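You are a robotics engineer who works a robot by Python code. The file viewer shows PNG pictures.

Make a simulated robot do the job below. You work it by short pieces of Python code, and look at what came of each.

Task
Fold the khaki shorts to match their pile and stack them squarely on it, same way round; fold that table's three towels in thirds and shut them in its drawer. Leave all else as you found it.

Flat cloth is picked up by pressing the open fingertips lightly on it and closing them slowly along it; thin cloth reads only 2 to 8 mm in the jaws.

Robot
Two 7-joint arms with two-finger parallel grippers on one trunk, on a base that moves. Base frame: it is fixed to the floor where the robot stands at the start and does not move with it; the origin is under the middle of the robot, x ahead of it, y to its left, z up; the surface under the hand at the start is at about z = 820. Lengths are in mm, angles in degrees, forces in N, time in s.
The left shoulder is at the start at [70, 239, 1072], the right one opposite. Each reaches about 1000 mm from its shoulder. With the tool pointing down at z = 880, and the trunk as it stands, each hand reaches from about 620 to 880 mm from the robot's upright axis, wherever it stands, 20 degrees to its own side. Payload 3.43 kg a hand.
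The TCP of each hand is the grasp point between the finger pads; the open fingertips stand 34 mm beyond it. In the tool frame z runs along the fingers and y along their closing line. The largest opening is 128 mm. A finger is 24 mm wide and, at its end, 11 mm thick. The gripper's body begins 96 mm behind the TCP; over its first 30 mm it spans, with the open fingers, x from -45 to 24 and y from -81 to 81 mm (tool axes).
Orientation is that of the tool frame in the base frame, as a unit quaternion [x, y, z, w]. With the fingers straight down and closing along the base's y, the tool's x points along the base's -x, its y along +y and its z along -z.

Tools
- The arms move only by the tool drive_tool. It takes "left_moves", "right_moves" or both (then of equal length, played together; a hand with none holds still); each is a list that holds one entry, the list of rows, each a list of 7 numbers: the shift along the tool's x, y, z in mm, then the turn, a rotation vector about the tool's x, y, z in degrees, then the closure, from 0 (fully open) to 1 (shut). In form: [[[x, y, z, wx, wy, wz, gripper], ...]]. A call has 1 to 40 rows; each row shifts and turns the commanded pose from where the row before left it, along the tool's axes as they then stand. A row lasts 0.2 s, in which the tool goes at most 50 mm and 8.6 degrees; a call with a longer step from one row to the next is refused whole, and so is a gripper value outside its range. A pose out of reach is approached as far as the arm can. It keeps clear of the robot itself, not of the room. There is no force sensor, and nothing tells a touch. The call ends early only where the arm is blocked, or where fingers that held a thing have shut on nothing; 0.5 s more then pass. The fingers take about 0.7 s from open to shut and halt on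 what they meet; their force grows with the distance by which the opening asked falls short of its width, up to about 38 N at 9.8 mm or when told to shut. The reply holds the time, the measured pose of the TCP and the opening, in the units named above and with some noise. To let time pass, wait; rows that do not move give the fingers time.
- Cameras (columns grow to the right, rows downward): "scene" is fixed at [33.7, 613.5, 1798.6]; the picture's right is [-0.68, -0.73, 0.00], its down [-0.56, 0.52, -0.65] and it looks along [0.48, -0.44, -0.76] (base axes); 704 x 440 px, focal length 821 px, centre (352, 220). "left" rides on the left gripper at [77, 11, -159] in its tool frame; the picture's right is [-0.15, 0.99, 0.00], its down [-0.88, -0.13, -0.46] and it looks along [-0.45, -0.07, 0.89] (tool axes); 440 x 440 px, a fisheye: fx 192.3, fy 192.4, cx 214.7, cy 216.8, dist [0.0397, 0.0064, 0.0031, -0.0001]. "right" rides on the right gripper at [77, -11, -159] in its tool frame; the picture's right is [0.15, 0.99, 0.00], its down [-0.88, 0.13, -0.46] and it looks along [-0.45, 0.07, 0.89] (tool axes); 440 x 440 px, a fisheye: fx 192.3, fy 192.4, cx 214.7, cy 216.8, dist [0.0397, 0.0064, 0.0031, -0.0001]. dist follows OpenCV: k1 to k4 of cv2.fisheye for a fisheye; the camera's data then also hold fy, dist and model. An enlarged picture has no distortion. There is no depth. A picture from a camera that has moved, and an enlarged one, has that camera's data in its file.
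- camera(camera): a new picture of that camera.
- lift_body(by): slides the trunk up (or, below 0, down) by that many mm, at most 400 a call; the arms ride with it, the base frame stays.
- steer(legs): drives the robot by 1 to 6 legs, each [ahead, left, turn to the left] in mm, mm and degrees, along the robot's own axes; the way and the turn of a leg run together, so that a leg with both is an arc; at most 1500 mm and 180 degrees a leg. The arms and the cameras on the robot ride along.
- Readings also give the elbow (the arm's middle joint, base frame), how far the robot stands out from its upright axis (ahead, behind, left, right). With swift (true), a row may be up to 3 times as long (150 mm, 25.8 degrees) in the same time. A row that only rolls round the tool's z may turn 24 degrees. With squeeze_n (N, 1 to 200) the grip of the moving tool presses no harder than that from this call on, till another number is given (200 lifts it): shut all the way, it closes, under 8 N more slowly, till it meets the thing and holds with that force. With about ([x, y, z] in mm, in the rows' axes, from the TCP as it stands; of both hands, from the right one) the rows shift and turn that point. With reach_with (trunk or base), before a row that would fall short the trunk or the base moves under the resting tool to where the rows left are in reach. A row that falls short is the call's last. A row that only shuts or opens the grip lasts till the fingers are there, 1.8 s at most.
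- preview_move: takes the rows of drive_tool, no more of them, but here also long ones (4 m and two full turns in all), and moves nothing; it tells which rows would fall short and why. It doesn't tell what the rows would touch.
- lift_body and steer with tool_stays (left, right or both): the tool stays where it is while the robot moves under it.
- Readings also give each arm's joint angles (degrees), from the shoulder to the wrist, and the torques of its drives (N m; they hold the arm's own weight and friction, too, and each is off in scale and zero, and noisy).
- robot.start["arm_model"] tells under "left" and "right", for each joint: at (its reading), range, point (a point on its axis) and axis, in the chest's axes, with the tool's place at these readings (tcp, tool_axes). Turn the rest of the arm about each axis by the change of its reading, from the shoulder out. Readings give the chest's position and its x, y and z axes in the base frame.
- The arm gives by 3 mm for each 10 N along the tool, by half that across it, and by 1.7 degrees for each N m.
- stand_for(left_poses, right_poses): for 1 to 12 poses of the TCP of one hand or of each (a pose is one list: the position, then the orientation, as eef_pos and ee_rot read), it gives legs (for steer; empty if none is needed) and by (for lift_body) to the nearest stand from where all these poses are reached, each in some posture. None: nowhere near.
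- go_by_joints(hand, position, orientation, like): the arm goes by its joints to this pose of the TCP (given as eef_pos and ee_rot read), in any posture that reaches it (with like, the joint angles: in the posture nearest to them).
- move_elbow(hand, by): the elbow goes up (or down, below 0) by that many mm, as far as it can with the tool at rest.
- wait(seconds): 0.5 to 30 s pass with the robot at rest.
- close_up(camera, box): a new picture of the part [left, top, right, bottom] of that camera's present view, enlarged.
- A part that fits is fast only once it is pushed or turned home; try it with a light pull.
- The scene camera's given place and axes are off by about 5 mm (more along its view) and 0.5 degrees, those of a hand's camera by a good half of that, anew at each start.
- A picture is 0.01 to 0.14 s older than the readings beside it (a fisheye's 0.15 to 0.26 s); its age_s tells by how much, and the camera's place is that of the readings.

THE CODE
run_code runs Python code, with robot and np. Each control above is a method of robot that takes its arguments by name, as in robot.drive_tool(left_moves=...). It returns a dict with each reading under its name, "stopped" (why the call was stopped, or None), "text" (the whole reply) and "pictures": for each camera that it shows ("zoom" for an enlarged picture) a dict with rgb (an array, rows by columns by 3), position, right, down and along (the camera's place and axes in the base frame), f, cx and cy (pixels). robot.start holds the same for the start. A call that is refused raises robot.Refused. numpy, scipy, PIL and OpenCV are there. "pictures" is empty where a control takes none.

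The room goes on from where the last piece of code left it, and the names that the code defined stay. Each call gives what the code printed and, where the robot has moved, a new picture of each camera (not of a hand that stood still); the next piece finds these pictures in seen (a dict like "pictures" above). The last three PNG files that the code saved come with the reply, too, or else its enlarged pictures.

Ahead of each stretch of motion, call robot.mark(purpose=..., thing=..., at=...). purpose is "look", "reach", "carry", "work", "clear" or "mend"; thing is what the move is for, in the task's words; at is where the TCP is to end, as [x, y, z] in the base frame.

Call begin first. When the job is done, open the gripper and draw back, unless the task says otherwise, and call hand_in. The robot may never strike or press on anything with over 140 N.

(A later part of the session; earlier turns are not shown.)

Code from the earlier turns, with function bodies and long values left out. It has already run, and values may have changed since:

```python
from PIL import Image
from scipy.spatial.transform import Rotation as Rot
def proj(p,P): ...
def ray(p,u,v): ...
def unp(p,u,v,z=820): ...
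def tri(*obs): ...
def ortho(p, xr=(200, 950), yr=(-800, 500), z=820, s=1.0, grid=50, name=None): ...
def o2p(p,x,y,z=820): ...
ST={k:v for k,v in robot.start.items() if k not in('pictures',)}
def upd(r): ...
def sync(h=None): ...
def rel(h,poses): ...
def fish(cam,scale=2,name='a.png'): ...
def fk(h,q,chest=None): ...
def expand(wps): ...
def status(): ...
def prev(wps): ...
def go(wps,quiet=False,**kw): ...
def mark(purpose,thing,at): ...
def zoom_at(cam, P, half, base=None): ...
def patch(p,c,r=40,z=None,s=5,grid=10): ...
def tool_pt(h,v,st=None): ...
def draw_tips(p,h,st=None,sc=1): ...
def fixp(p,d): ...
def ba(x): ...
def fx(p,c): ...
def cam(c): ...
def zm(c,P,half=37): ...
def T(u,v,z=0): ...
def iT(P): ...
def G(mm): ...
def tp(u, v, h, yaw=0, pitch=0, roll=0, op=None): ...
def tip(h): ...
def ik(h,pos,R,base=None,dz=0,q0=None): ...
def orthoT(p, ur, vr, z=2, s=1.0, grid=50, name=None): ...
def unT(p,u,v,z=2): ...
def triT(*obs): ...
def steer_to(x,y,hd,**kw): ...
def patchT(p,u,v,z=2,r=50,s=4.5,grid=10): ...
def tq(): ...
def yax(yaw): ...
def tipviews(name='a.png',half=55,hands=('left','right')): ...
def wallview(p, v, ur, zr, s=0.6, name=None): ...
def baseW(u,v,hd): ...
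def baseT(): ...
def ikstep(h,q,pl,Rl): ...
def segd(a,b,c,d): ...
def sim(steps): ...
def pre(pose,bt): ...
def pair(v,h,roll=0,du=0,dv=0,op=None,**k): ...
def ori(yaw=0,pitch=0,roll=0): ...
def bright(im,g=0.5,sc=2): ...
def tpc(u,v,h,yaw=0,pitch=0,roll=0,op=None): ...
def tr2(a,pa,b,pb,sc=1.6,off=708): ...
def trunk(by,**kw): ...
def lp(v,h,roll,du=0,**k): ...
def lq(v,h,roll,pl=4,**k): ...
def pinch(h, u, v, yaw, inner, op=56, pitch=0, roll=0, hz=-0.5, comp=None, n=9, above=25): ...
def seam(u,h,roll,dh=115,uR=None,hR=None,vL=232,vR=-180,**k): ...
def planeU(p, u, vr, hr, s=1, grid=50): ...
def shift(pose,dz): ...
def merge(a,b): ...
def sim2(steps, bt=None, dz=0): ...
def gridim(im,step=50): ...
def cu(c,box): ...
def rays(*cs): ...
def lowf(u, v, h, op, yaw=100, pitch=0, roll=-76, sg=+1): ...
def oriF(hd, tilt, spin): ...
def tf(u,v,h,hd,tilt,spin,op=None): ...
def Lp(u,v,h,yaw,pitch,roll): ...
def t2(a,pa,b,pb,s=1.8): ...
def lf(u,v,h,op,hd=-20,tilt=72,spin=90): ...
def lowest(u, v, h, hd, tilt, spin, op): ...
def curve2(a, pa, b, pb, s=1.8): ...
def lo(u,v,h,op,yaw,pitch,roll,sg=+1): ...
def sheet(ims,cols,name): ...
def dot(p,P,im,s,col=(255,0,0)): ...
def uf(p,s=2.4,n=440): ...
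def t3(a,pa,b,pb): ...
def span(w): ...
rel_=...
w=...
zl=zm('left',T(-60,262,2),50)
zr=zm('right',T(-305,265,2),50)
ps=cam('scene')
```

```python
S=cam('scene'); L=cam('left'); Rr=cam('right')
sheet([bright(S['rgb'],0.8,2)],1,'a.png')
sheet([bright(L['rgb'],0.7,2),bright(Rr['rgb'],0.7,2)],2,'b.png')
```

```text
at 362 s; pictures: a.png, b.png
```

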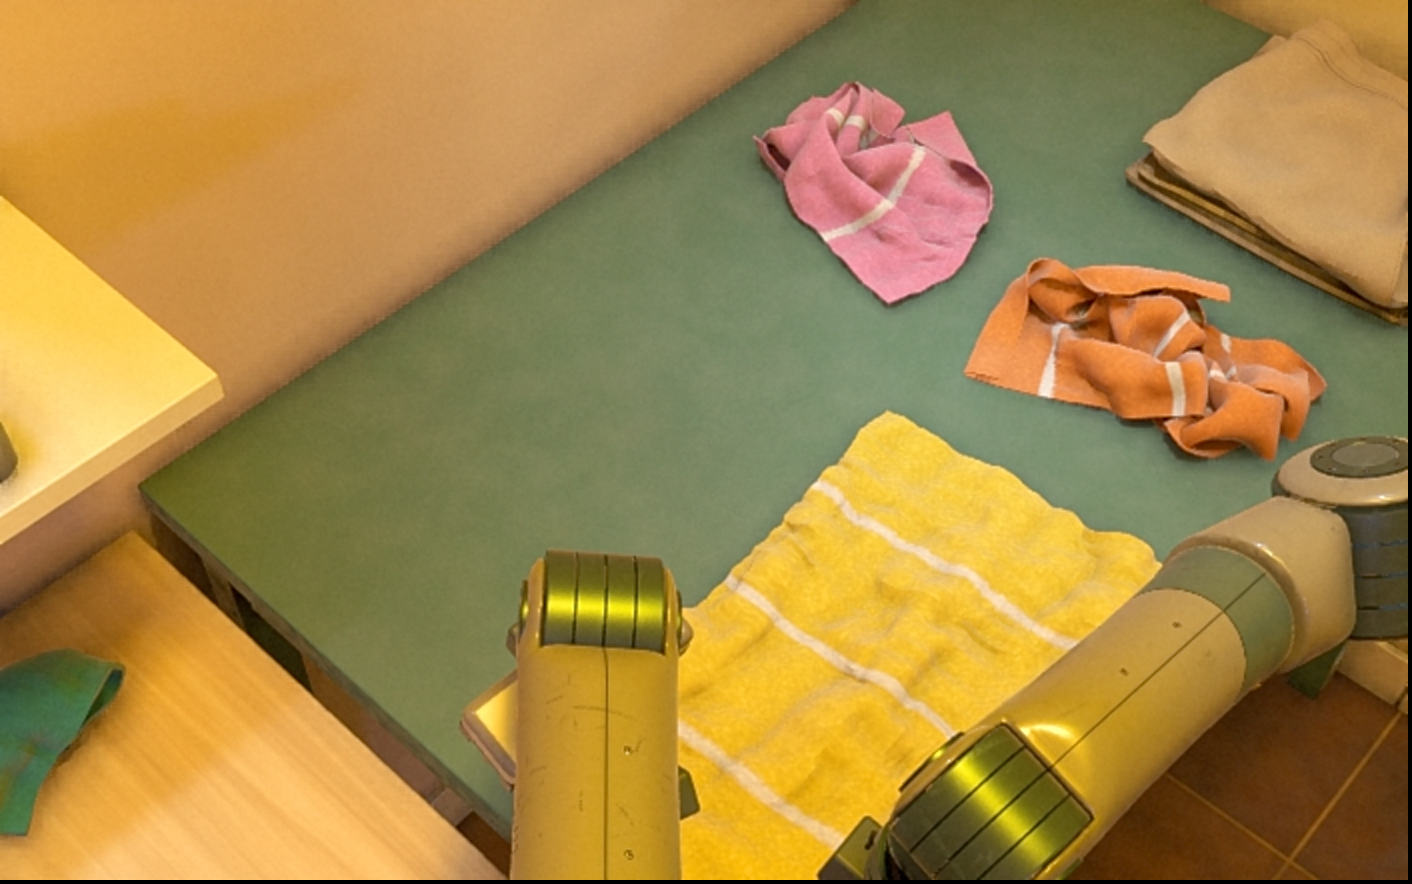

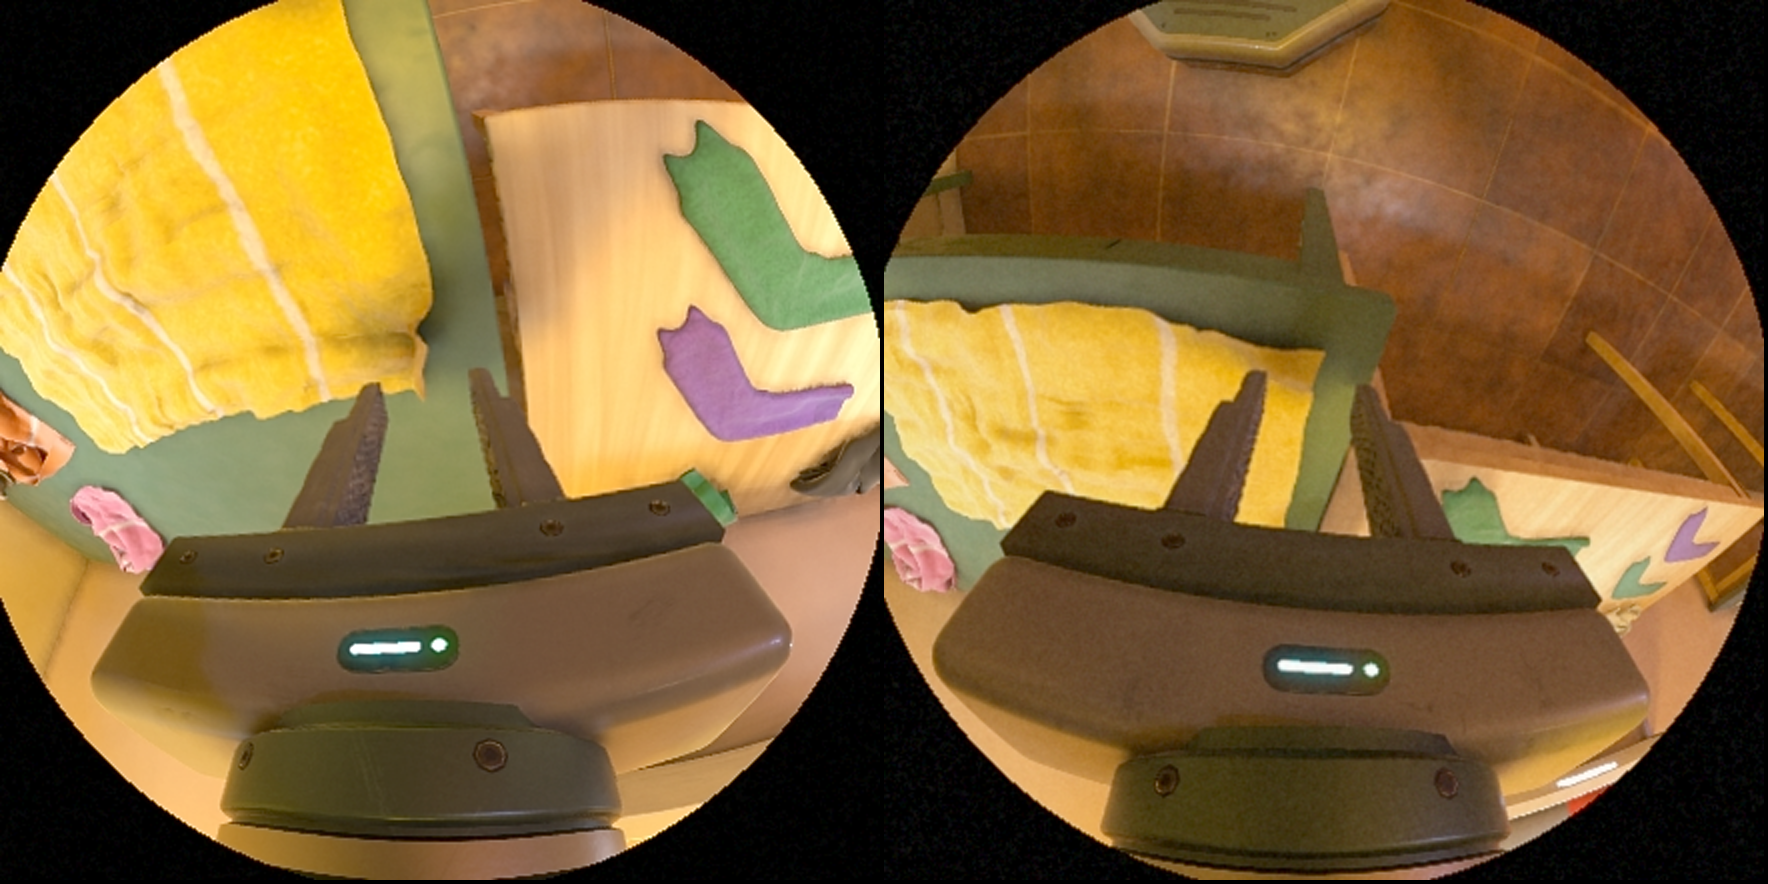

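```python
zl=zm('left',T(-58,255,8),40); zr=zm('right',T(-295,265,3),40); zl2=zm('right',T(-58,255,8),25)
sheet([bright(zl['rgb'],0.8,1.4),bright(zr['rgb'],0.8,1.4),bright(zl2['rgb'],0.8,1.4)],3,'a.png')
a=orthoT(L,(-340,20),(100,340),z=2,s=2.4,grid=20); b=orthoT(Rr,(-340,20),(100,340),z=2,s=2.4,grid=20)
sheet([a,b],2,'b.png')
print(zl['rgb'].shape)
```

```text
(440, 440, 3)
at 362 s; pictures: a.png, b.png
```

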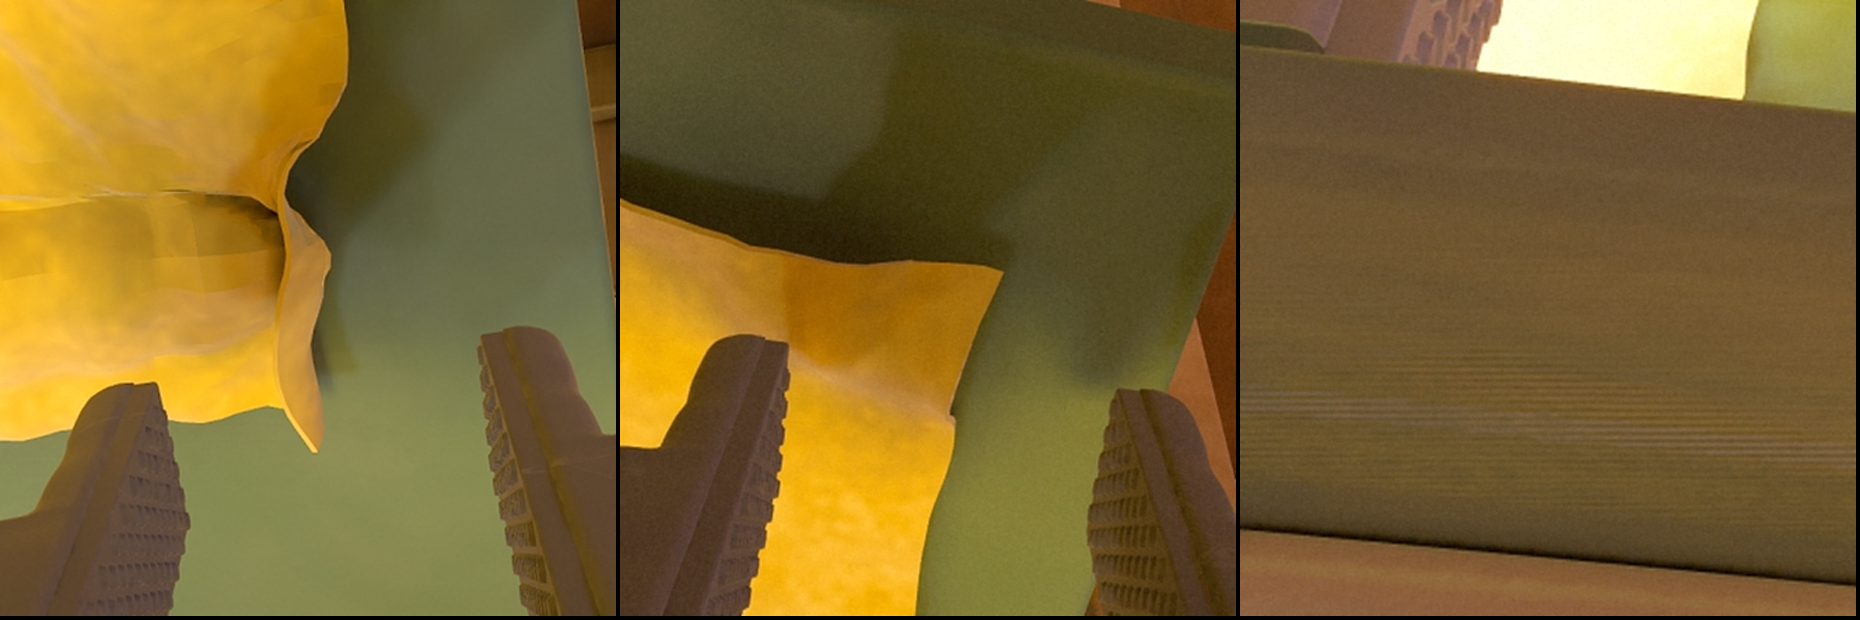

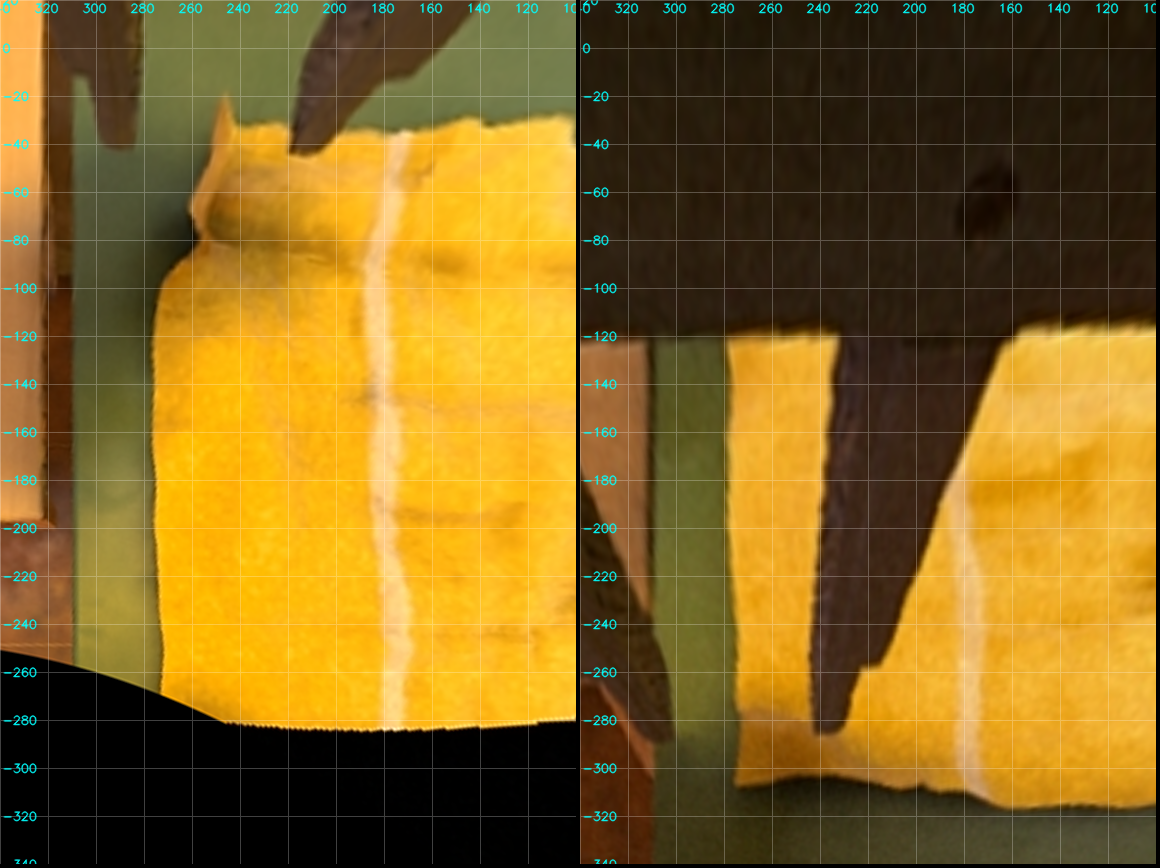

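```python
dR,cR=pinch('right',-293,273,4,-1,op=46,pitch=14,hz=-1,n=7)
dL=[{'left':tp(-54,249,40,-6,18,-3,46)},{'left':tp(-54,249,6,-6,18,0,46),'v':13}]
cL=[{'left':tp(-54,249,6,-6,18,0,0),'n':7},{'left':(None,None,None),'n':1}]
w1=merge(dL,dR); w2=merge(cL,cR)
w3=[{'left':tp(-52,218,60,-6,19,0,0),'right':tp(-292,218,58,4,14,5,0),'v':24},
    {'left':tp(-50,140,102,-4,22,5,0),'right':tp(-292,140,102,2,12,16,0),'v':30},
    {'left':tp(-48,72,76,-2,26,12,0),'right':tp(-292,72,76,0,8,30,0),'v':30},
    {'left':tp(-46,30,17,0,28,18,0),'right':tp(-292,28,17,0,6,40,0),'v':22}]
sim([('arms',w1+w2+w3)]); print(span(w1+w2+w3))
```

```text
gap 35 vmin -263 | l e0 q[79, 32, -88, 75, 73, -68, 40] el[-400, 479, 340] | r e0 q[63, -14, -78, 78, 46, -100, 80] el[-406, -62, 236]
  gap 27 vmin -263 | l e0 q[77, 30, -90, 74, 69, -67, 42] el[-396, 466, 326] | r e0 q[62, -14, -79, 77, 45, -97, 80] el[-412, -63, 224]
  gap 29 vmin -263 | l e0 q[77, 30, -90, 74, 69, -67, 42] el[-396, 466, 326] | r e0 q[62, -11, -79, 80, 45, -98, 80] el[-407, -82, 220]
  gap 40 vmin -263 | l e0 q[77, 30, -90, 74, 69, -67, 42] el[-396, 466, 326] | r e0 q[62, -11, -79, 80, 45, -98, 80] el[-407, -82, 220]
  gap 49 vmin -263 | l e0 q[81, 28, -89, 77, 70, -71, 45] el[-386, 456, 353] | r e0 q[63, -5, -73, 93, 49, -102, 82] el[-390, -133, 230]
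  gap 52 vmin -302 | l e0 q[85, 19, -91, 77, 66, -78, 55] el[-360, 391, 378] | r e0 q[61, 9, -63, 108, 56, -100, 83] el[-393, -237, 215]
  gap 33 vmin -409 | l e0 q[84, 8, -96, 71, 58, -80, 63] el[-348, 308, 366] | r e0 q[50, 23, -55, 114, 62, -87, 75] el[-451, -344, 168]
  gap 28 vmin -468 | l e0 q[80, -3, -100, 58, 53, -80, 65] el[-355, 229, 331] | r e0 q[39, 32, -50, 111, 68, -72, 59] el[-518, -403, 132]
[240, 240, 240, 240, 239, 239, 239, 238, 238, 238, 237, 237, 238, 239, 240, 240, 241, 241, 242, 242, 243, 244, 244, 245, 245, 246]
at 362 s; pictures: none, as the robot has not moved
```

```python
print(prev(w1+w2+w3))
mark('reach','yellow towel, left corners',w1[-1]['right'][0])
go(w1+w2)
zl=zm('left',tip('left'),45); zr=zm('right',tip('right'),45)
sheet([bright(zl['rgb'],0.8,1.6),bright(zr['rgb'],0.8,1.6)],2,'a.png')
```

```text
26 rows: every row is in reach
True
left [507.8, 290.0, 862.1] err [-0.8  0.6  0.1] 0.3 open 2.0 elbow [156.0, 479.0, 1147.0] q [76.9, 30.1, -89.3, 73.6, 68.8, -67.2, 41.3]
right [273.7, 276.0, 857.6] err [0.1 1.3 2.2] 0.2 open 2.0 elbow [187.0, -68.0, 1043.0] q [61.4, -11.7, -78.5, 80.2, 44.5, -98.4, 79.5]
chest [-252.2, 21.9, 1234.6] base [-255.9, 22.0, 4.4] t 364.3
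at 364 s; pictures: scene, right, left, a.png
```

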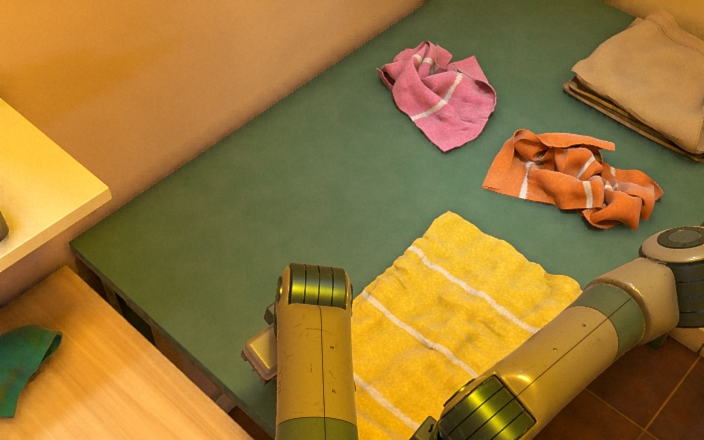

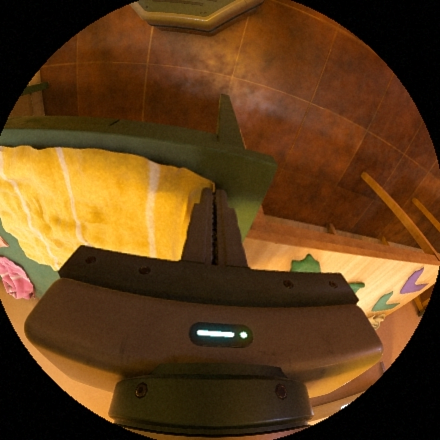

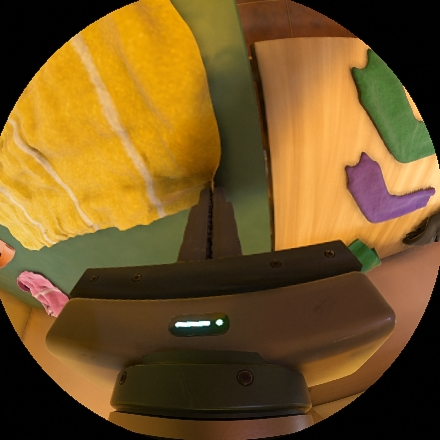

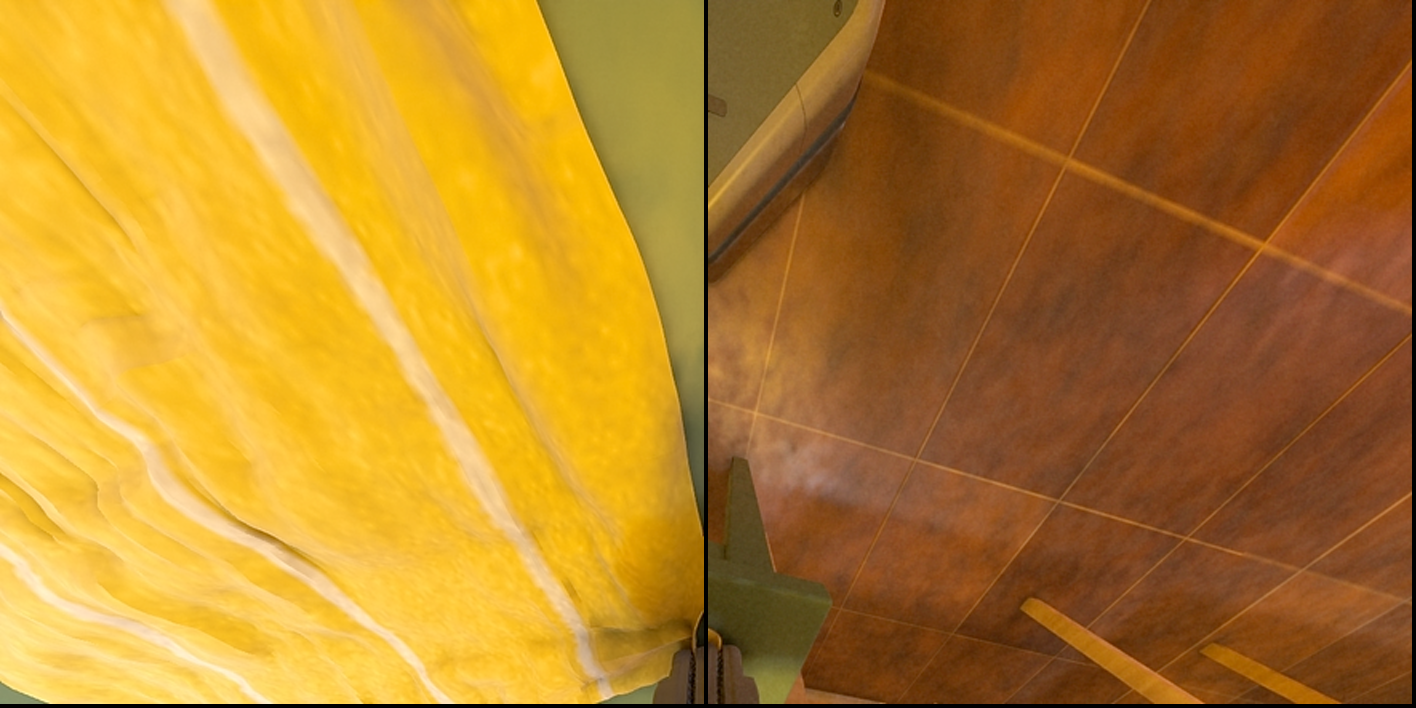

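```python
print(tip('left'),tip('right'))
def tipW(h): return np.array(ST[h+'_eef_pos'])+Rot.from_quat(ST[h+'_ee_rot']).apply([0,0,34])
zl=zm('left',tipW('left'),30); zr=zm('right',tipW('right'),30)
sheet([bright(zl['rgb'],0.8,1.6),bright(zr['rgb'],0.8,1.6)],2,'a.png')
mark('work','yellow towel, first fold',w3[-1]['right'][0])
go(w3[:3])
S=zm('scene',T(-170,80,20),130); L=cam('left'); Rr=cam('right')
sheet([bright(S['rgb'],0.8,1.6),bright(L['rgb'],0.7,1.6),bright(Rr['rgb'],0.7,1.6)],3,'b.png')
```

```text
[-54.8 249.5   9.7] [-291.4  255.3    4.6]
left [523.6, 104.6, 930.6] err [-0.4 -1.5 -0.6] 0.3 open 2.0 elbow [216.0, 324.0, 1187.0] q [83.8, 8.1, -94.9, 70.9, 56.9, -80.8, 62.8]
right [292.7, 74.9, 927.0] err [ 0.8 -2.3  0.2] 0.3 open 2.0 elbow [163.0, -334.0, 992.0] q [50.1, 23.4, -54.4, 114.3, 61.3, -86.5, 73.9]
chest [-251.7, 18.9, 1235.9] base [-255.9, 22.0, 4.4] t 366.9
at 367 s; pictures: scene, right, left, a.png, b.png
```

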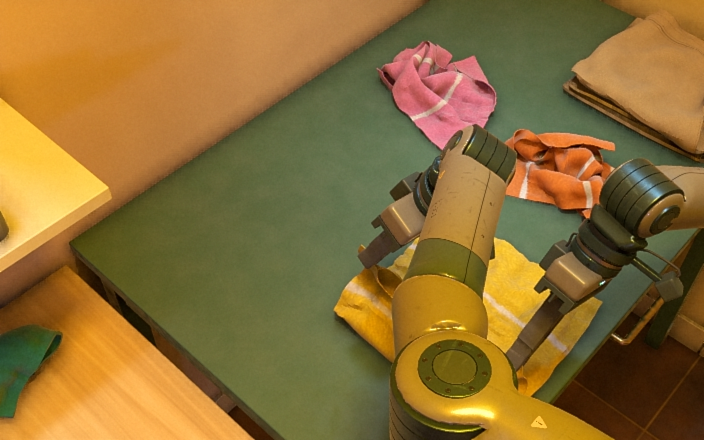

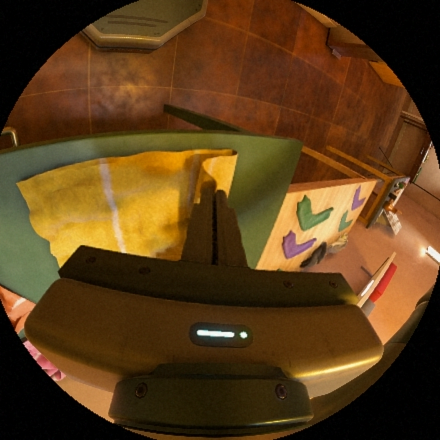

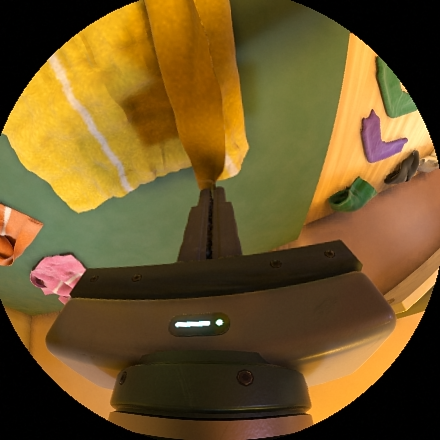

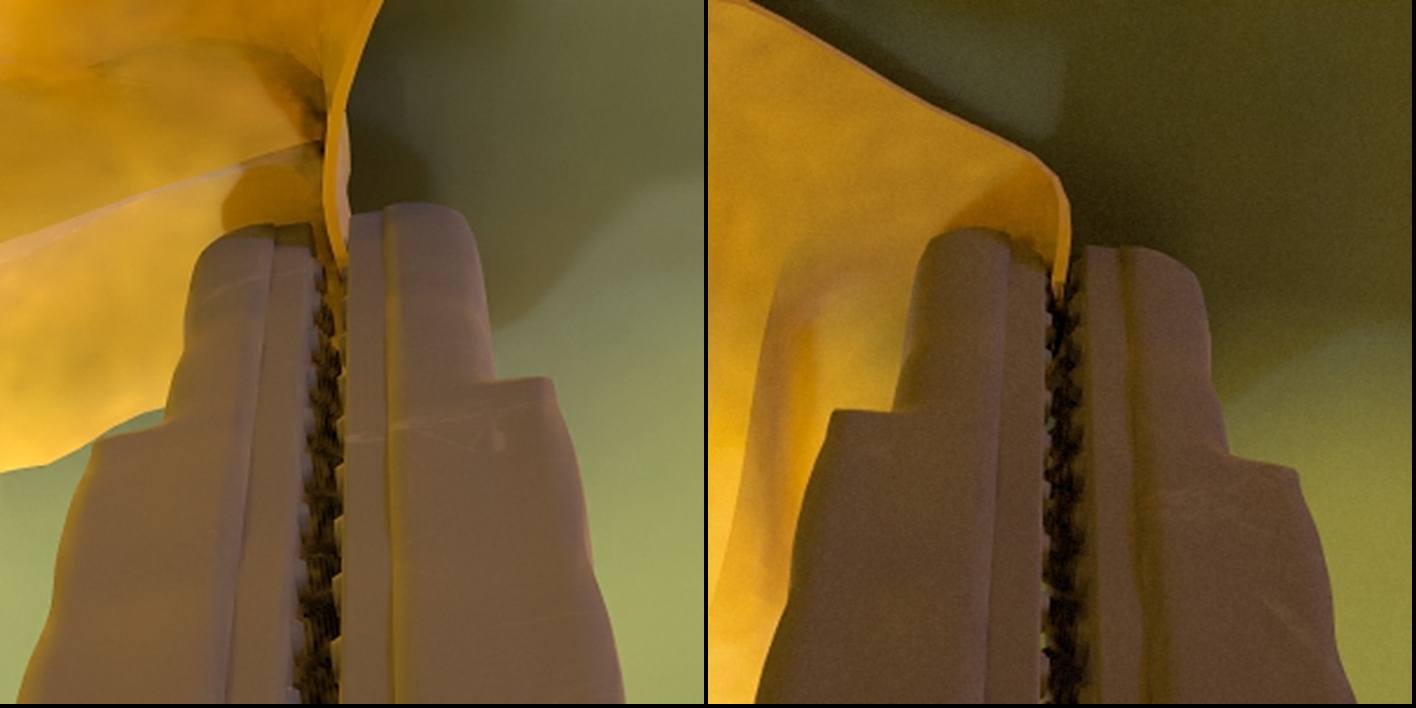

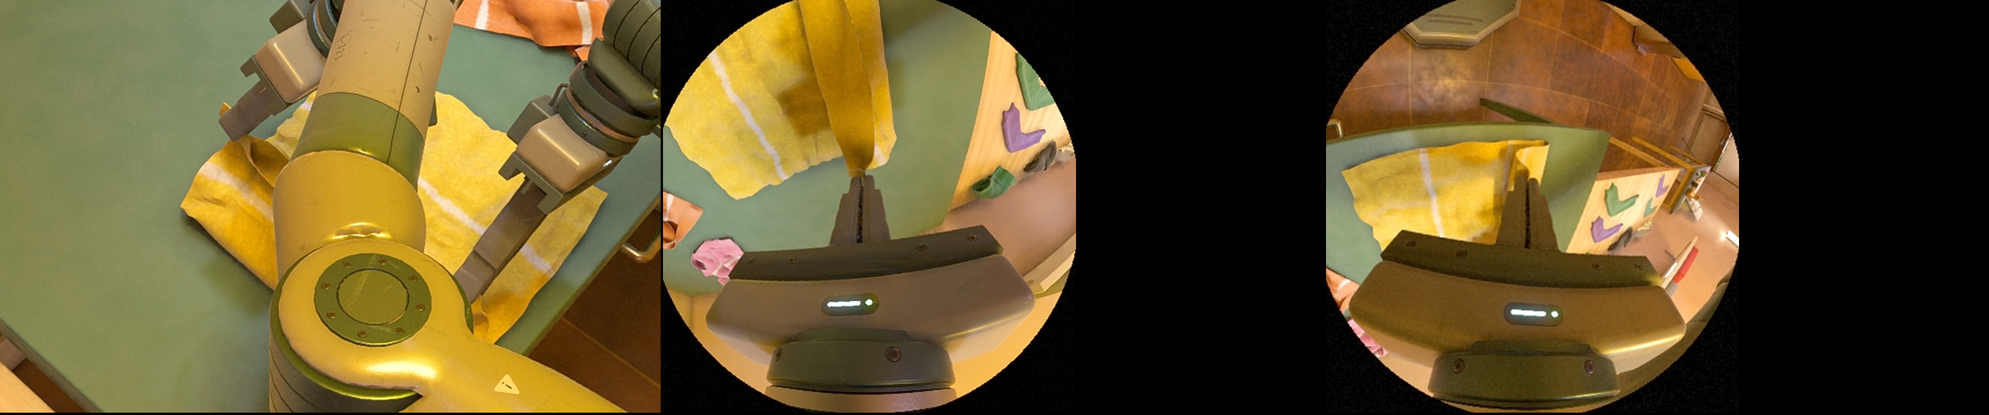

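```python
S=zm('scene',T(-170,20,0),150)
a=orthoT(S,(-360,20),(-200,220),z=2,s=1.5,grid=20); b=orthoT(L,(-360,20),(-200,220),z=2,s=1.5,grid=20); c=orthoT(Rr,(-360,20),(-200,220),z=2,s=1.5,grid=20)
sheet([a,b,c],3,'a.png')
```

```text
at 367 s; pictures: a.png
```

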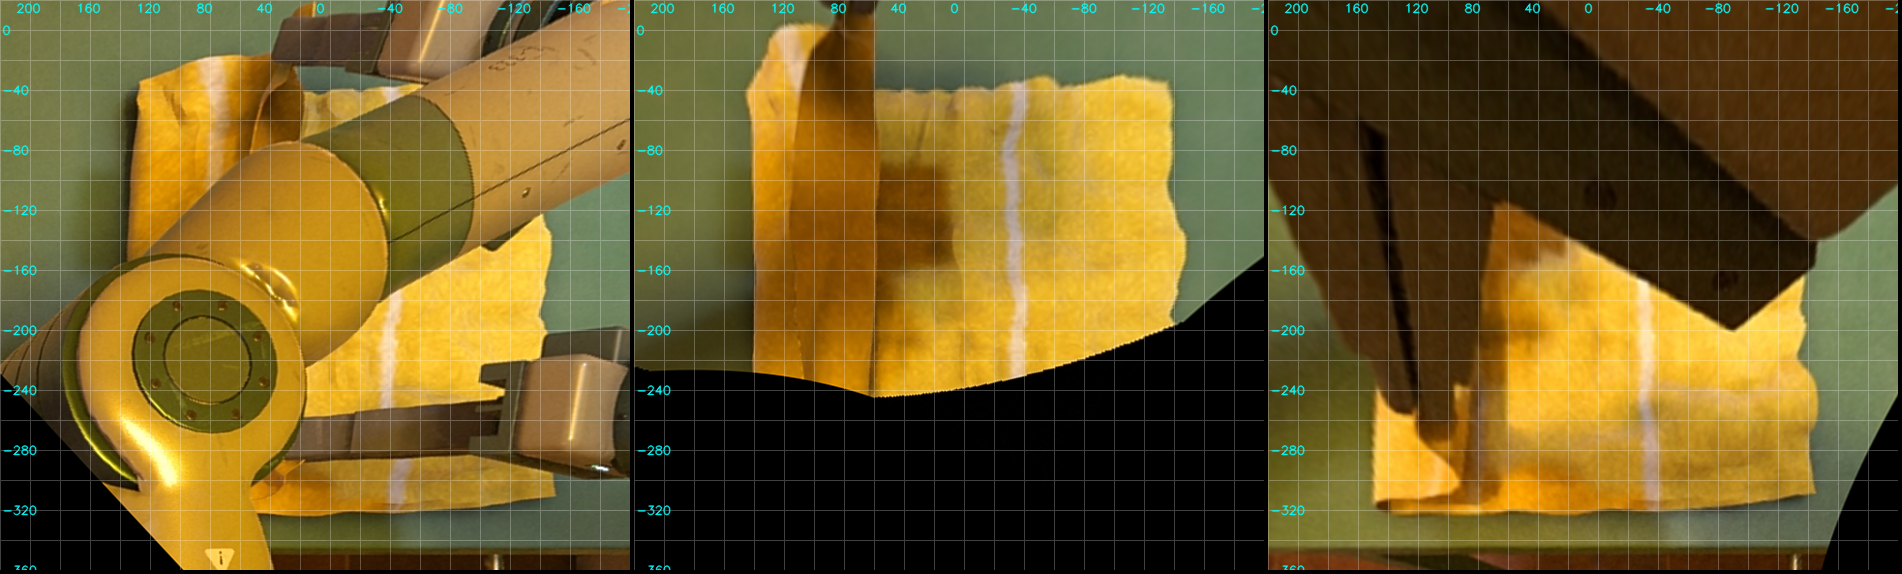

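```python
w4=[{'left':tp(-53,29,15,0,26,18,0),'right':tp(-301,28,18,0,6,40,0),'v':22}]
w5=[{'left':tp(-53,29,15,0,26,18,20),'right':tp(-301,28,18,0,6,40,16),'n':2},{'left':(None,None,None),'n':1}]
w6=[{'left':tp(-62,8,52,-3,24,15,28),'right':tp(-301,-8,55,0,8,32,26),'v':26}]
def fold2(yl,yr,pl,pr,rl,rr):
    w7=[{'left':tp(-52,-134,34,yl,pl,0,46),'right':tp(-293,-138,34,yr,pr,0,46)}]
    dl,cl=pinch('left',-50,-136,yl,1,op=46,pitch=pl,hz=-1,n=7); dr,cr=pinch('right',-293,-141,yr,1,op=46,pitch=pr,hz=-1,n=7)
    w8=merge(dl,dr)[1:]+merge(cl,cr)
    w9=[{'left':tp(-52,-80,62,yl,pl,rl*0.2,0),'right':tp(-297,-82,62,yr,pr,rr*0.2,0),'v':24},
        {'left':tp(-54,-5,108,yl,pl,rl*0.5,0),'right':tp(-300,-5,108,yr,pr,rr*0.5,0),'v':30},
        {'left':tp(-55,65,84,yl,pl,rl*0.8,0),'right':tp(-302,65,84,yr,pr,rr*0.8,0),'v':30},
        {'left':tp(-55,110,26,yl,pl,rl,0),'right':tp(-302,110,26,yr,pr,rr,0),'v':22}]
    return w7,w8,w9
w7,w8,w9=fold2(-10,0,16,6,-40,-25)
sim([('arms',w4+w5+w6+w7+w8+w9)])
```

```text
gap 34 vmin -471 | l e0 q[79, -2, -99, 58, 54, -81, 64] el[-356, 227, 328] | r e0 q[39, 32, -50, 112, 67, -72, 61] el[-521, -406, 130]
  gap 34 vmin -471 | l e0 q[79, -2, -99, 58, 54, -81, 64] el[-356, 227, 328] | r e0 q[39, 32, -50, 112, 67, -72, 61] el[-521, -406, 130]
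  gap 34 vmin -471 | l e0 q[79, -2, -99, 58, 54, -81, 64] el[-356, 227, 328]
  gap 35 vmin -486 | l e0 q[82, -2, -96, 61, 57, -83, 62] el[-352, 233, 350] | r e0 q[44, 34, -50, 118, 66, -81, 67] el[-500, -421, 163]
  gap 35 vmin -496 | l e9 q[80, -19, -90, 27, 73, -69, 39] el[-386, 107, 342] | r e0 q[55, 36, -62, 115, 62, -104, 67] el[-466, -432, 219]
  gap 35 vmin -499 | l e15 q[77, -19, -90, 27, 70, -66, 39] el[-390, 107, 322] | r e0 q[53, 37, -63, 114, 58, -101, 66] el[-478, -434, 205]
  gap 32 vmin -496 | l e14 q[77, -19, -90, 24, 72, -66, 36] el[-390, 107, 323] | r e0 q[53, 34, -64, 113, 58, -102, 67] el[-469, -419, 201]
  gap 32 vmin -483 | l e8 q[77, -19, -90, 24, 72, -66, 36] el[-390, 107, 323] | r e0 q[53, 34, -64, 113, 58, -102, 67] el[-469, -419, 201]
  gap 34 vmin -471 | l e0 q[80, -5, -86, 46, 75, -70, 43] el[-355, 209, 345] | r e0 q[60, 26, -64, 114, 61, -114, 75] el[-423, -365, 226]
  gap 65 vmin -411 | l e0 q[80, 12, -79, 63, 82, -68, 42] el[-354, 331, 343] | r e0 q[76, 15, -79, 106, 72, -113, 87] el[-363, -278, 315]
  gap 72 vmin -311 | l e0 q[72, 22, -72, 65, 90, -63, 31] el[-381, 408, 300] | r e0 q[78, 1, -87, 93, 72, -114, 89] el[-355, -180, 322]
  gap 50 vmin -266 | l e0 q[65, 25, -67, 59, 99, -60, 16] el[-405, 429, 253] | r e0 q[74, -8, -93, 80, 68, -112, 86] el[-370, -111, 297]
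at 367 s; pictures: none, as the robot has not moved
```

```python
for bt in [(-820,-50,0),(-820,-30,-6),(-800,-60,0)]:
    print(bt)
    w7,w8,w9=fold2(-10,0,16,6,-42,-28)
    sim([('arms',w4+w5[:1]+w6),('base',bt),('arms',w7+w8[:2]+w9)])
```

```text
(-820, -50, 0)
  gap 34 vmin -471 | l e0 q[79, -2, -99, 58, 54, -81, 64] el[-356, 227, 328] | r e0 q[39, 32, -50, 112, 67, -72, 61] el[-521, -406, 130]
  gap 34 vmin -471 | l e0 q[79, -2, -99, 58, 54, -81, 64] el[-356, 227, 328] | r e0 q[39, 32, -50, 112, 67, -72, 61] el[-521, -406, 130]
  gap 35 vmin -486 | l e0 q[82, -2, -96, 61, 57, -83, 62] el[-352, 233, 350] | r e0 q[44, 34, -50, 118, 66, -81, 67] el[-500, -421, 163]
base (-820, -50, 0) {'left': array([-36.9, -82.9,  56.9]), 'right': array([-275.9,  -98.9,   56.7])}
  gap 39 vmin -565 | l e0 q[79, -1, -88, 57, 67, -75, 50] el[-330, 146, 330] | r e0 q[56, 25, -65, 116, 59, -109, 78] el[-408, -449, 203]
  gap 58 vmin -519 | l e0 q[76, -2, -89, 53, 66, -72, 49] el[-335, 136, 311] | r e0 q[54, 26, -67, 114, 56, -105, 76] el[-420, -454, 188]
  gap 58 vmin -516 | l e0 q[76, 0, -89, 55, 66, -72, 49] el[-333, 154, 311] | r e0 q[54, 24, -68, 113, 55, -106, 77] el[-413, -436, 186]
  gap 63 vmin -485 | l e0 q[78, 11, -84, 68, 72, -73, 49] el[-330, 234, 331] | r e0 q[66, 16, -74, 111, 64, -111, 87] el[-362, -382, 248]
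  gap 70 vmin -418 | l e0 q[77, 24, -76, 76, 82, -70, 42] el[-354, 333, 329] | r e0 q[77, 2, -82, 99, 74, -113, 93] el[-329, -275, 323]
  gap 58 vmin -357 | l e0 q[69, 33, -69, 73, 94, -65, 27] el[-393, 393, 291] | r e0 q[79, -12, -89, 81, 73, -114, 91] el[-345, -170, 332]
  gap 36 vmin -357 | l e0 q[61, 34, -63, 63, 104, -63, 10] el[-417, 404, 248] | r e14 q[74, -20, -94, 67, 68, -112, 85] el[-374, -115, 300]
(-820, -30, -6)
  gap 34 vmin -471 | l e0 q[79, -2, -99, 58, 54, -81, 64] el[-356, 227, 328] | r e0 q[39, 32, -50, 112, 67, -72, 61] el[-521, -406, 130]
  gap 34 vmin -471 | l e0 q[79, -2, -99, 58, 54, -81, 64] el[-356, 227, 328] | r e0 q[39, 32, -50, 112, 67, -72, 61] el[-521, -406, 130]
  gap 35 vmin -486 | l e0 q[82, -2, -96, 61, 57, -83, 62] el[-352, 233, 350] | r e0 q[44, 34, -50, 118, 66, -81, 67] el[-500, -421, 163]
base (-820, -30, -6) {'left': array([ -44.4, -144.3,   56.9]), 'right': array([-283.8, -135.3,   56.7])}
  gap 40 vmin -573 | l e0 q[79, 6, -88, 63, 67, -76, 55] el[-304, 164, 330] | r e0 q[58, 21, -67, 112, 59, -107, 73] el[-434, -442, 206]
  gap 58 vmin -510 | l e0 q[76, 5, -89, 60, 65, -73, 54] el[-309, 155, 311] | r e0 q[56, 22, -69, 111, 56, -104, 71] el[-446, -446, 191]
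  gap 60 vmin -508 | l e0 q[76, 7, -89, 62, 65, -73, 54] el[-308, 172, 311] | r e0 q[56, 20, -70, 110, 55, -105, 72] el[-439, -429, 189]
  gap 64 vmin -479 | l e0 q[78, 17, -84, 74, 71, -73, 54] el[-306, 252, 332] | r e0 q[64, 11, -73, 108, 62, -113, 80] el[-394, -374, 237]
  gap 70 vmin -416 | l e0 q[76, 31, -76, 82, 81, -69, 47] el[-333, 354, 332] | r e0 q[78, -2, -83, 97, 73, -112, 89] el[-354, -275, 327]
  gap 72 vmin -343 | l e0 q[68, 41, -69, 80, 93, -62, 32] el[-376, 420, 296] | r e0 q[78, -16, -90, 79, 72, -114, 86] el[-367, -169, 332]
  gap 60 vmin -343 | l e0 q[59, 43, -64, 71, 105, -59, 15] el[-404, 435, 254] | r e27 q[72, -21, -93, 70, 64, -112, 83] el[-390, -131, 291]
(-800, -60, 0)
  gap 34 vmin -471 | l e0 q[79, -2, -99, 58, 54, -81, 64] el[-356, 227, 328] | r e0 q[39, 32, -50, 112, 67, -72, 61] el[-521, -406, 130]
  gap 34 vmin -471 | l e0 q[79, -2, -99, 58, 54, -81, 64] el[-356, 227, 328] | r e0 q[39, 32, -50, 112, 67, -72, 61] el[-521, -406, 130]
  gap 35 vmin -486 | l e0 q[82, -2, -96, 61, 57, -83, 62] el[-352, 233, 350] | r e0 q[44, 34, -50, 118, 66, -81, 67] el[-500, -421, 163]
base (-800, -60, 0) {'left': array([-16.9, -92.9,  56.9]), 'right': array([-255.9, -108.9,   56.7])}
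  gap 39 vmin -574 | l e0 q[78, 2, -89, 65, 66, -76, 55] el[-308, 162, 328] | r e0 q[56, 24, -66, 119, 59, -110, 81] el[-388, -452, 197]
  gap 58 vmin -523 | l e0 q[76, 1, -90, 62, 65, -73, 54] el[-313, 153, 309] | r e0 q[53, 25, -68, 117, 55, -107, 79] el[-401, -458, 182]
  gap 60 vmin -520 | l e0 q[76, 4, -90, 63, 65, -73, 53] el[-312, 170, 309] | r e0 q[53, 23, -69, 116, 55, -107, 80] el[-394, -440, 180]
  gap 64 vmin -488 | l e0 q[78, 14, -84, 75, 71, -73, 53] el[-314, 247, 330] | r e0 q[65, 15, -74, 113, 65, -113, 90] el[-342, -382, 242]
  gap 70 vmin -421 | l e0 q[77, 27, -76, 81, 82, -70, 44] el[-343, 345, 329] | r e0 q[79, 1, -84, 101, 76, -112, 97] el[-308, -275, 331]
  gap 64 vmin -367 | l e0 q[69, 36, -69, 78, 94, -64, 29] el[-386, 405, 291] | r e0 q[79, -14, -90, 82, 75, -114, 94] el[-328, -171, 334]
  gap 43 vmin -367 | l e0 q[60, 38, -64, 69, 104, -62, 12] el[-412, 416, 249] | r e14 q[74, -21, -95, 68, 70, -112, 88] el[-358, -116, 302]
at 367 s; pictures: none, as the robot has not moved
```

```python
w7,w8,w9=fold2(-10,0,16,6,-40,-26)
sim([('arms',w4+w5[:1]+w6),('base',(-815,-12,0)),('arms',w7+w8[:2]+w9)])
go(w4)
L=cam('left'); Rr=cam('right'); S=zm('scene',T(-170,20,0),150)
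a=orthoT(S,(-360,20),(-200,220),z=6,s=1.5,grid=20); b=orthoT(L,(-360,20),(-200,220),z=6,s=1.5,grid=20); c=orthoT(Rr,(-360,20),(-200,220),z=6,s=1.5,grid=20)
sheet([a,b,c],3,'a.png')
```

```text
gap 34 vmin -471 | l e0 q[79, -2, -99, 58, 54, -81, 64] el[-356, 227, 328] | r e0 q[39, 32, -50, 112, 67, -72, 61] el[-521, -406, 130]
  gap 34 vmin -471 | l e0 q[79, -2, -99, 58, 54, -81, 64] el[-356, 227, 328] | r e0 q[39, 32, -50, 112, 67, -72, 61] el[-521, -406, 130]
  gap 35 vmin -486 | l e0 q[82, -2, -96, 61, 57, -83, 62] el[-352, 233, 350] | r e0 q[44, 34, -50, 118, 66, -81, 67] el[-500, -421, 163]
base (-815, -12, 0) {'left': array([-31.9, -44.9,  56.9]), 'right': array([-270.9,  -60.9,   56.7])}
  gap 39 vmin -535 | l e0 q[78, -6, -88, 52, 67, -75, 50] el[-330, 146, 330] | r e0 q[55, 30, -64, 119, 60, -108, 76] el[-419, -446, 206]
  gap 57 vmin -515 | l e0 q[76, -8, -89, 48, 66, -72, 49] el[-336, 135, 311] | r e0 q[53, 31, -66, 117, 57, -104, 74] el[-432, -451, 191]
  gap 57 vmin -513 | l e0 q[76, -5, -89, 50, 66, -72, 49] el[-333, 154, 311] | r e0 q[53, 29, -66, 116, 56, -105, 75] el[-424, -434, 188]
  gap 64 vmin -483 | l e0 q[79, 6, -84, 65, 71, -73, 51] el[-323, 238, 331] | r e0 q[62, 21, -70, 115, 63, -114, 84] el[-374, -377, 231]
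  gap 69 vmin -419 | l e0 q[77, 20, -76, 75, 79, -70, 45] el[-340, 344, 330] | r e0 q[77, 8, -82, 105, 74, -113, 94] el[-325, -279, 320]
  gap 72 vmin -319 | l e0 q[70, 30, -70, 75, 90, -65, 32] el[-378, 412, 290] | r e0 q[78, -6, -89, 90, 74, -114, 93] el[-330, -178, 328]
  gap 47 vmin -319 | l e0 q[62, 33, -65, 68, 99, -61, 17] el[-405, 430, 247] | r e0 q[75, -16, -95, 74, 70, -111, 89] el[-355, -108, 303]
left [521.8, 59.3, 868.9] err [-1.   0.  -0.4] 0.3 open 2.0 elbow [215.0, 245.0, 1153.0] q [79.6, -2.5, -99.6, 57.9, 54.1, -80.7, 63.7]
right [288.0, 27.4, 864.8] err [ 0.1 -0.5 -0.4] 0.3 open 2.0 elbow [98.0, -402.0, 957.0] q [39.0, 32.3, -50.5, 112.5, 67.0, -71.1, 60.8]
chest [-251.8, 18.7, 1235.4] base [-255.9, 22.0, 4.4] t 369.2
at 369 s; pictures: scene, right, left, a.png
```

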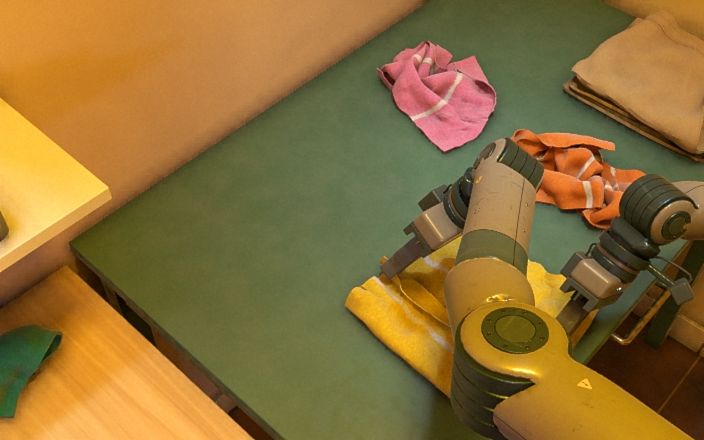

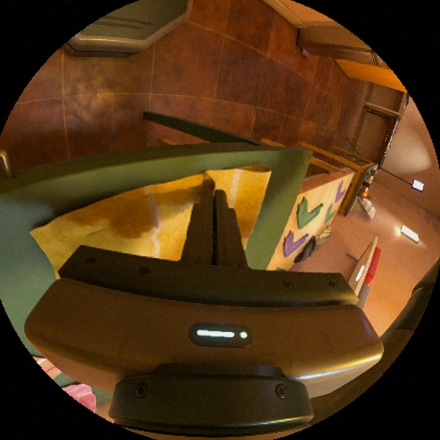

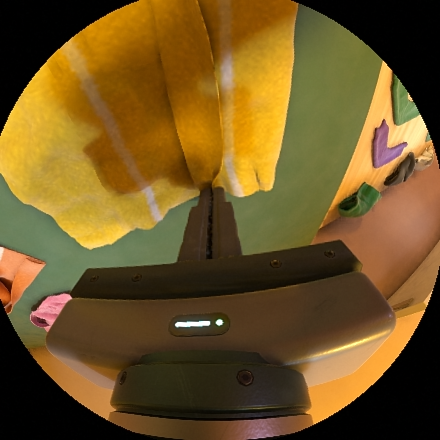

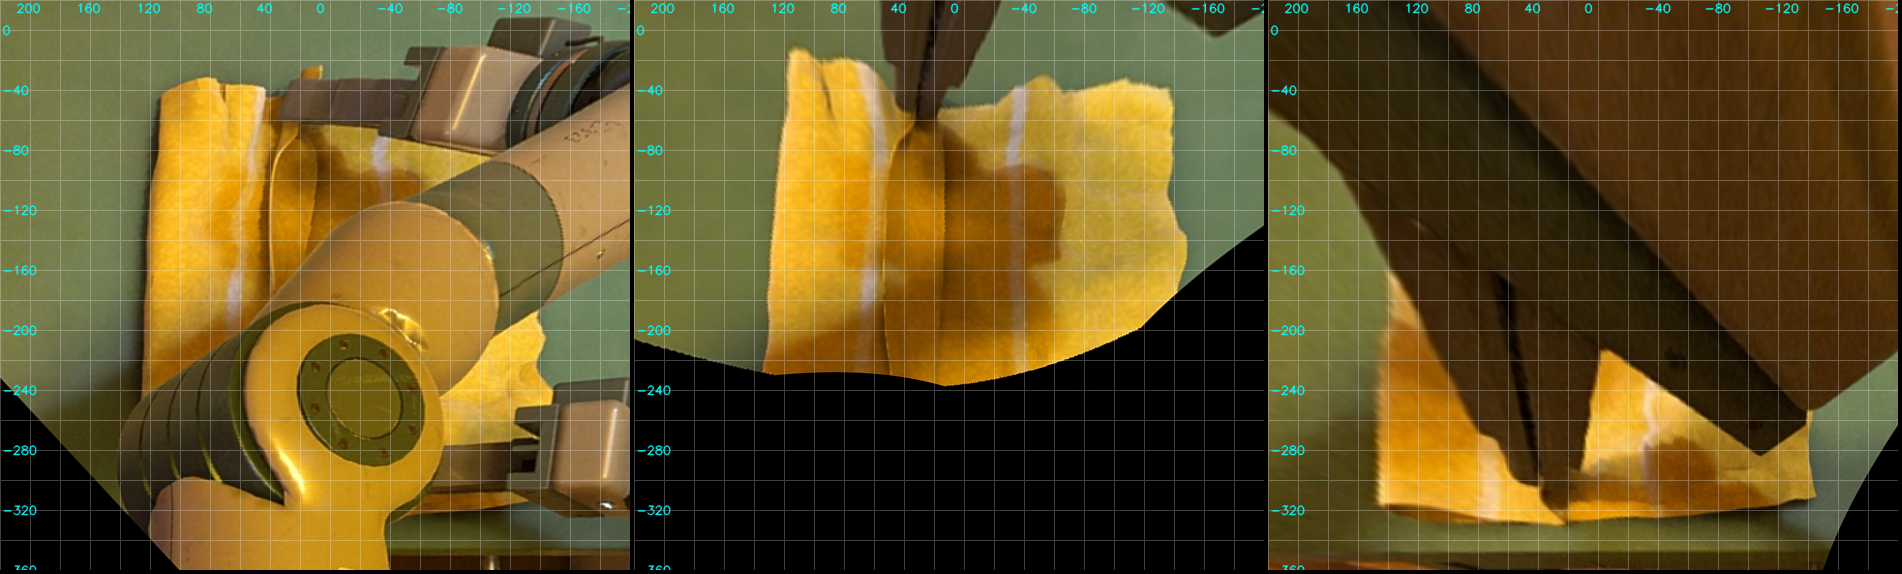

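```python
S2=zm('scene',T(-80,40,10),62); zl=zm('left',T(-80,40,10),70); zr=zm('right',T(-305,60,8),60)
sheet([bright(S2['rgb'],0.9,2)],1,'a.png'); sheet([bright(zl['rgb'],0.7,2),bright(zr['rgb'],0.7,2)],2,'b.png')
```

```text
at 369 s; pictures: a.png, b.png
```

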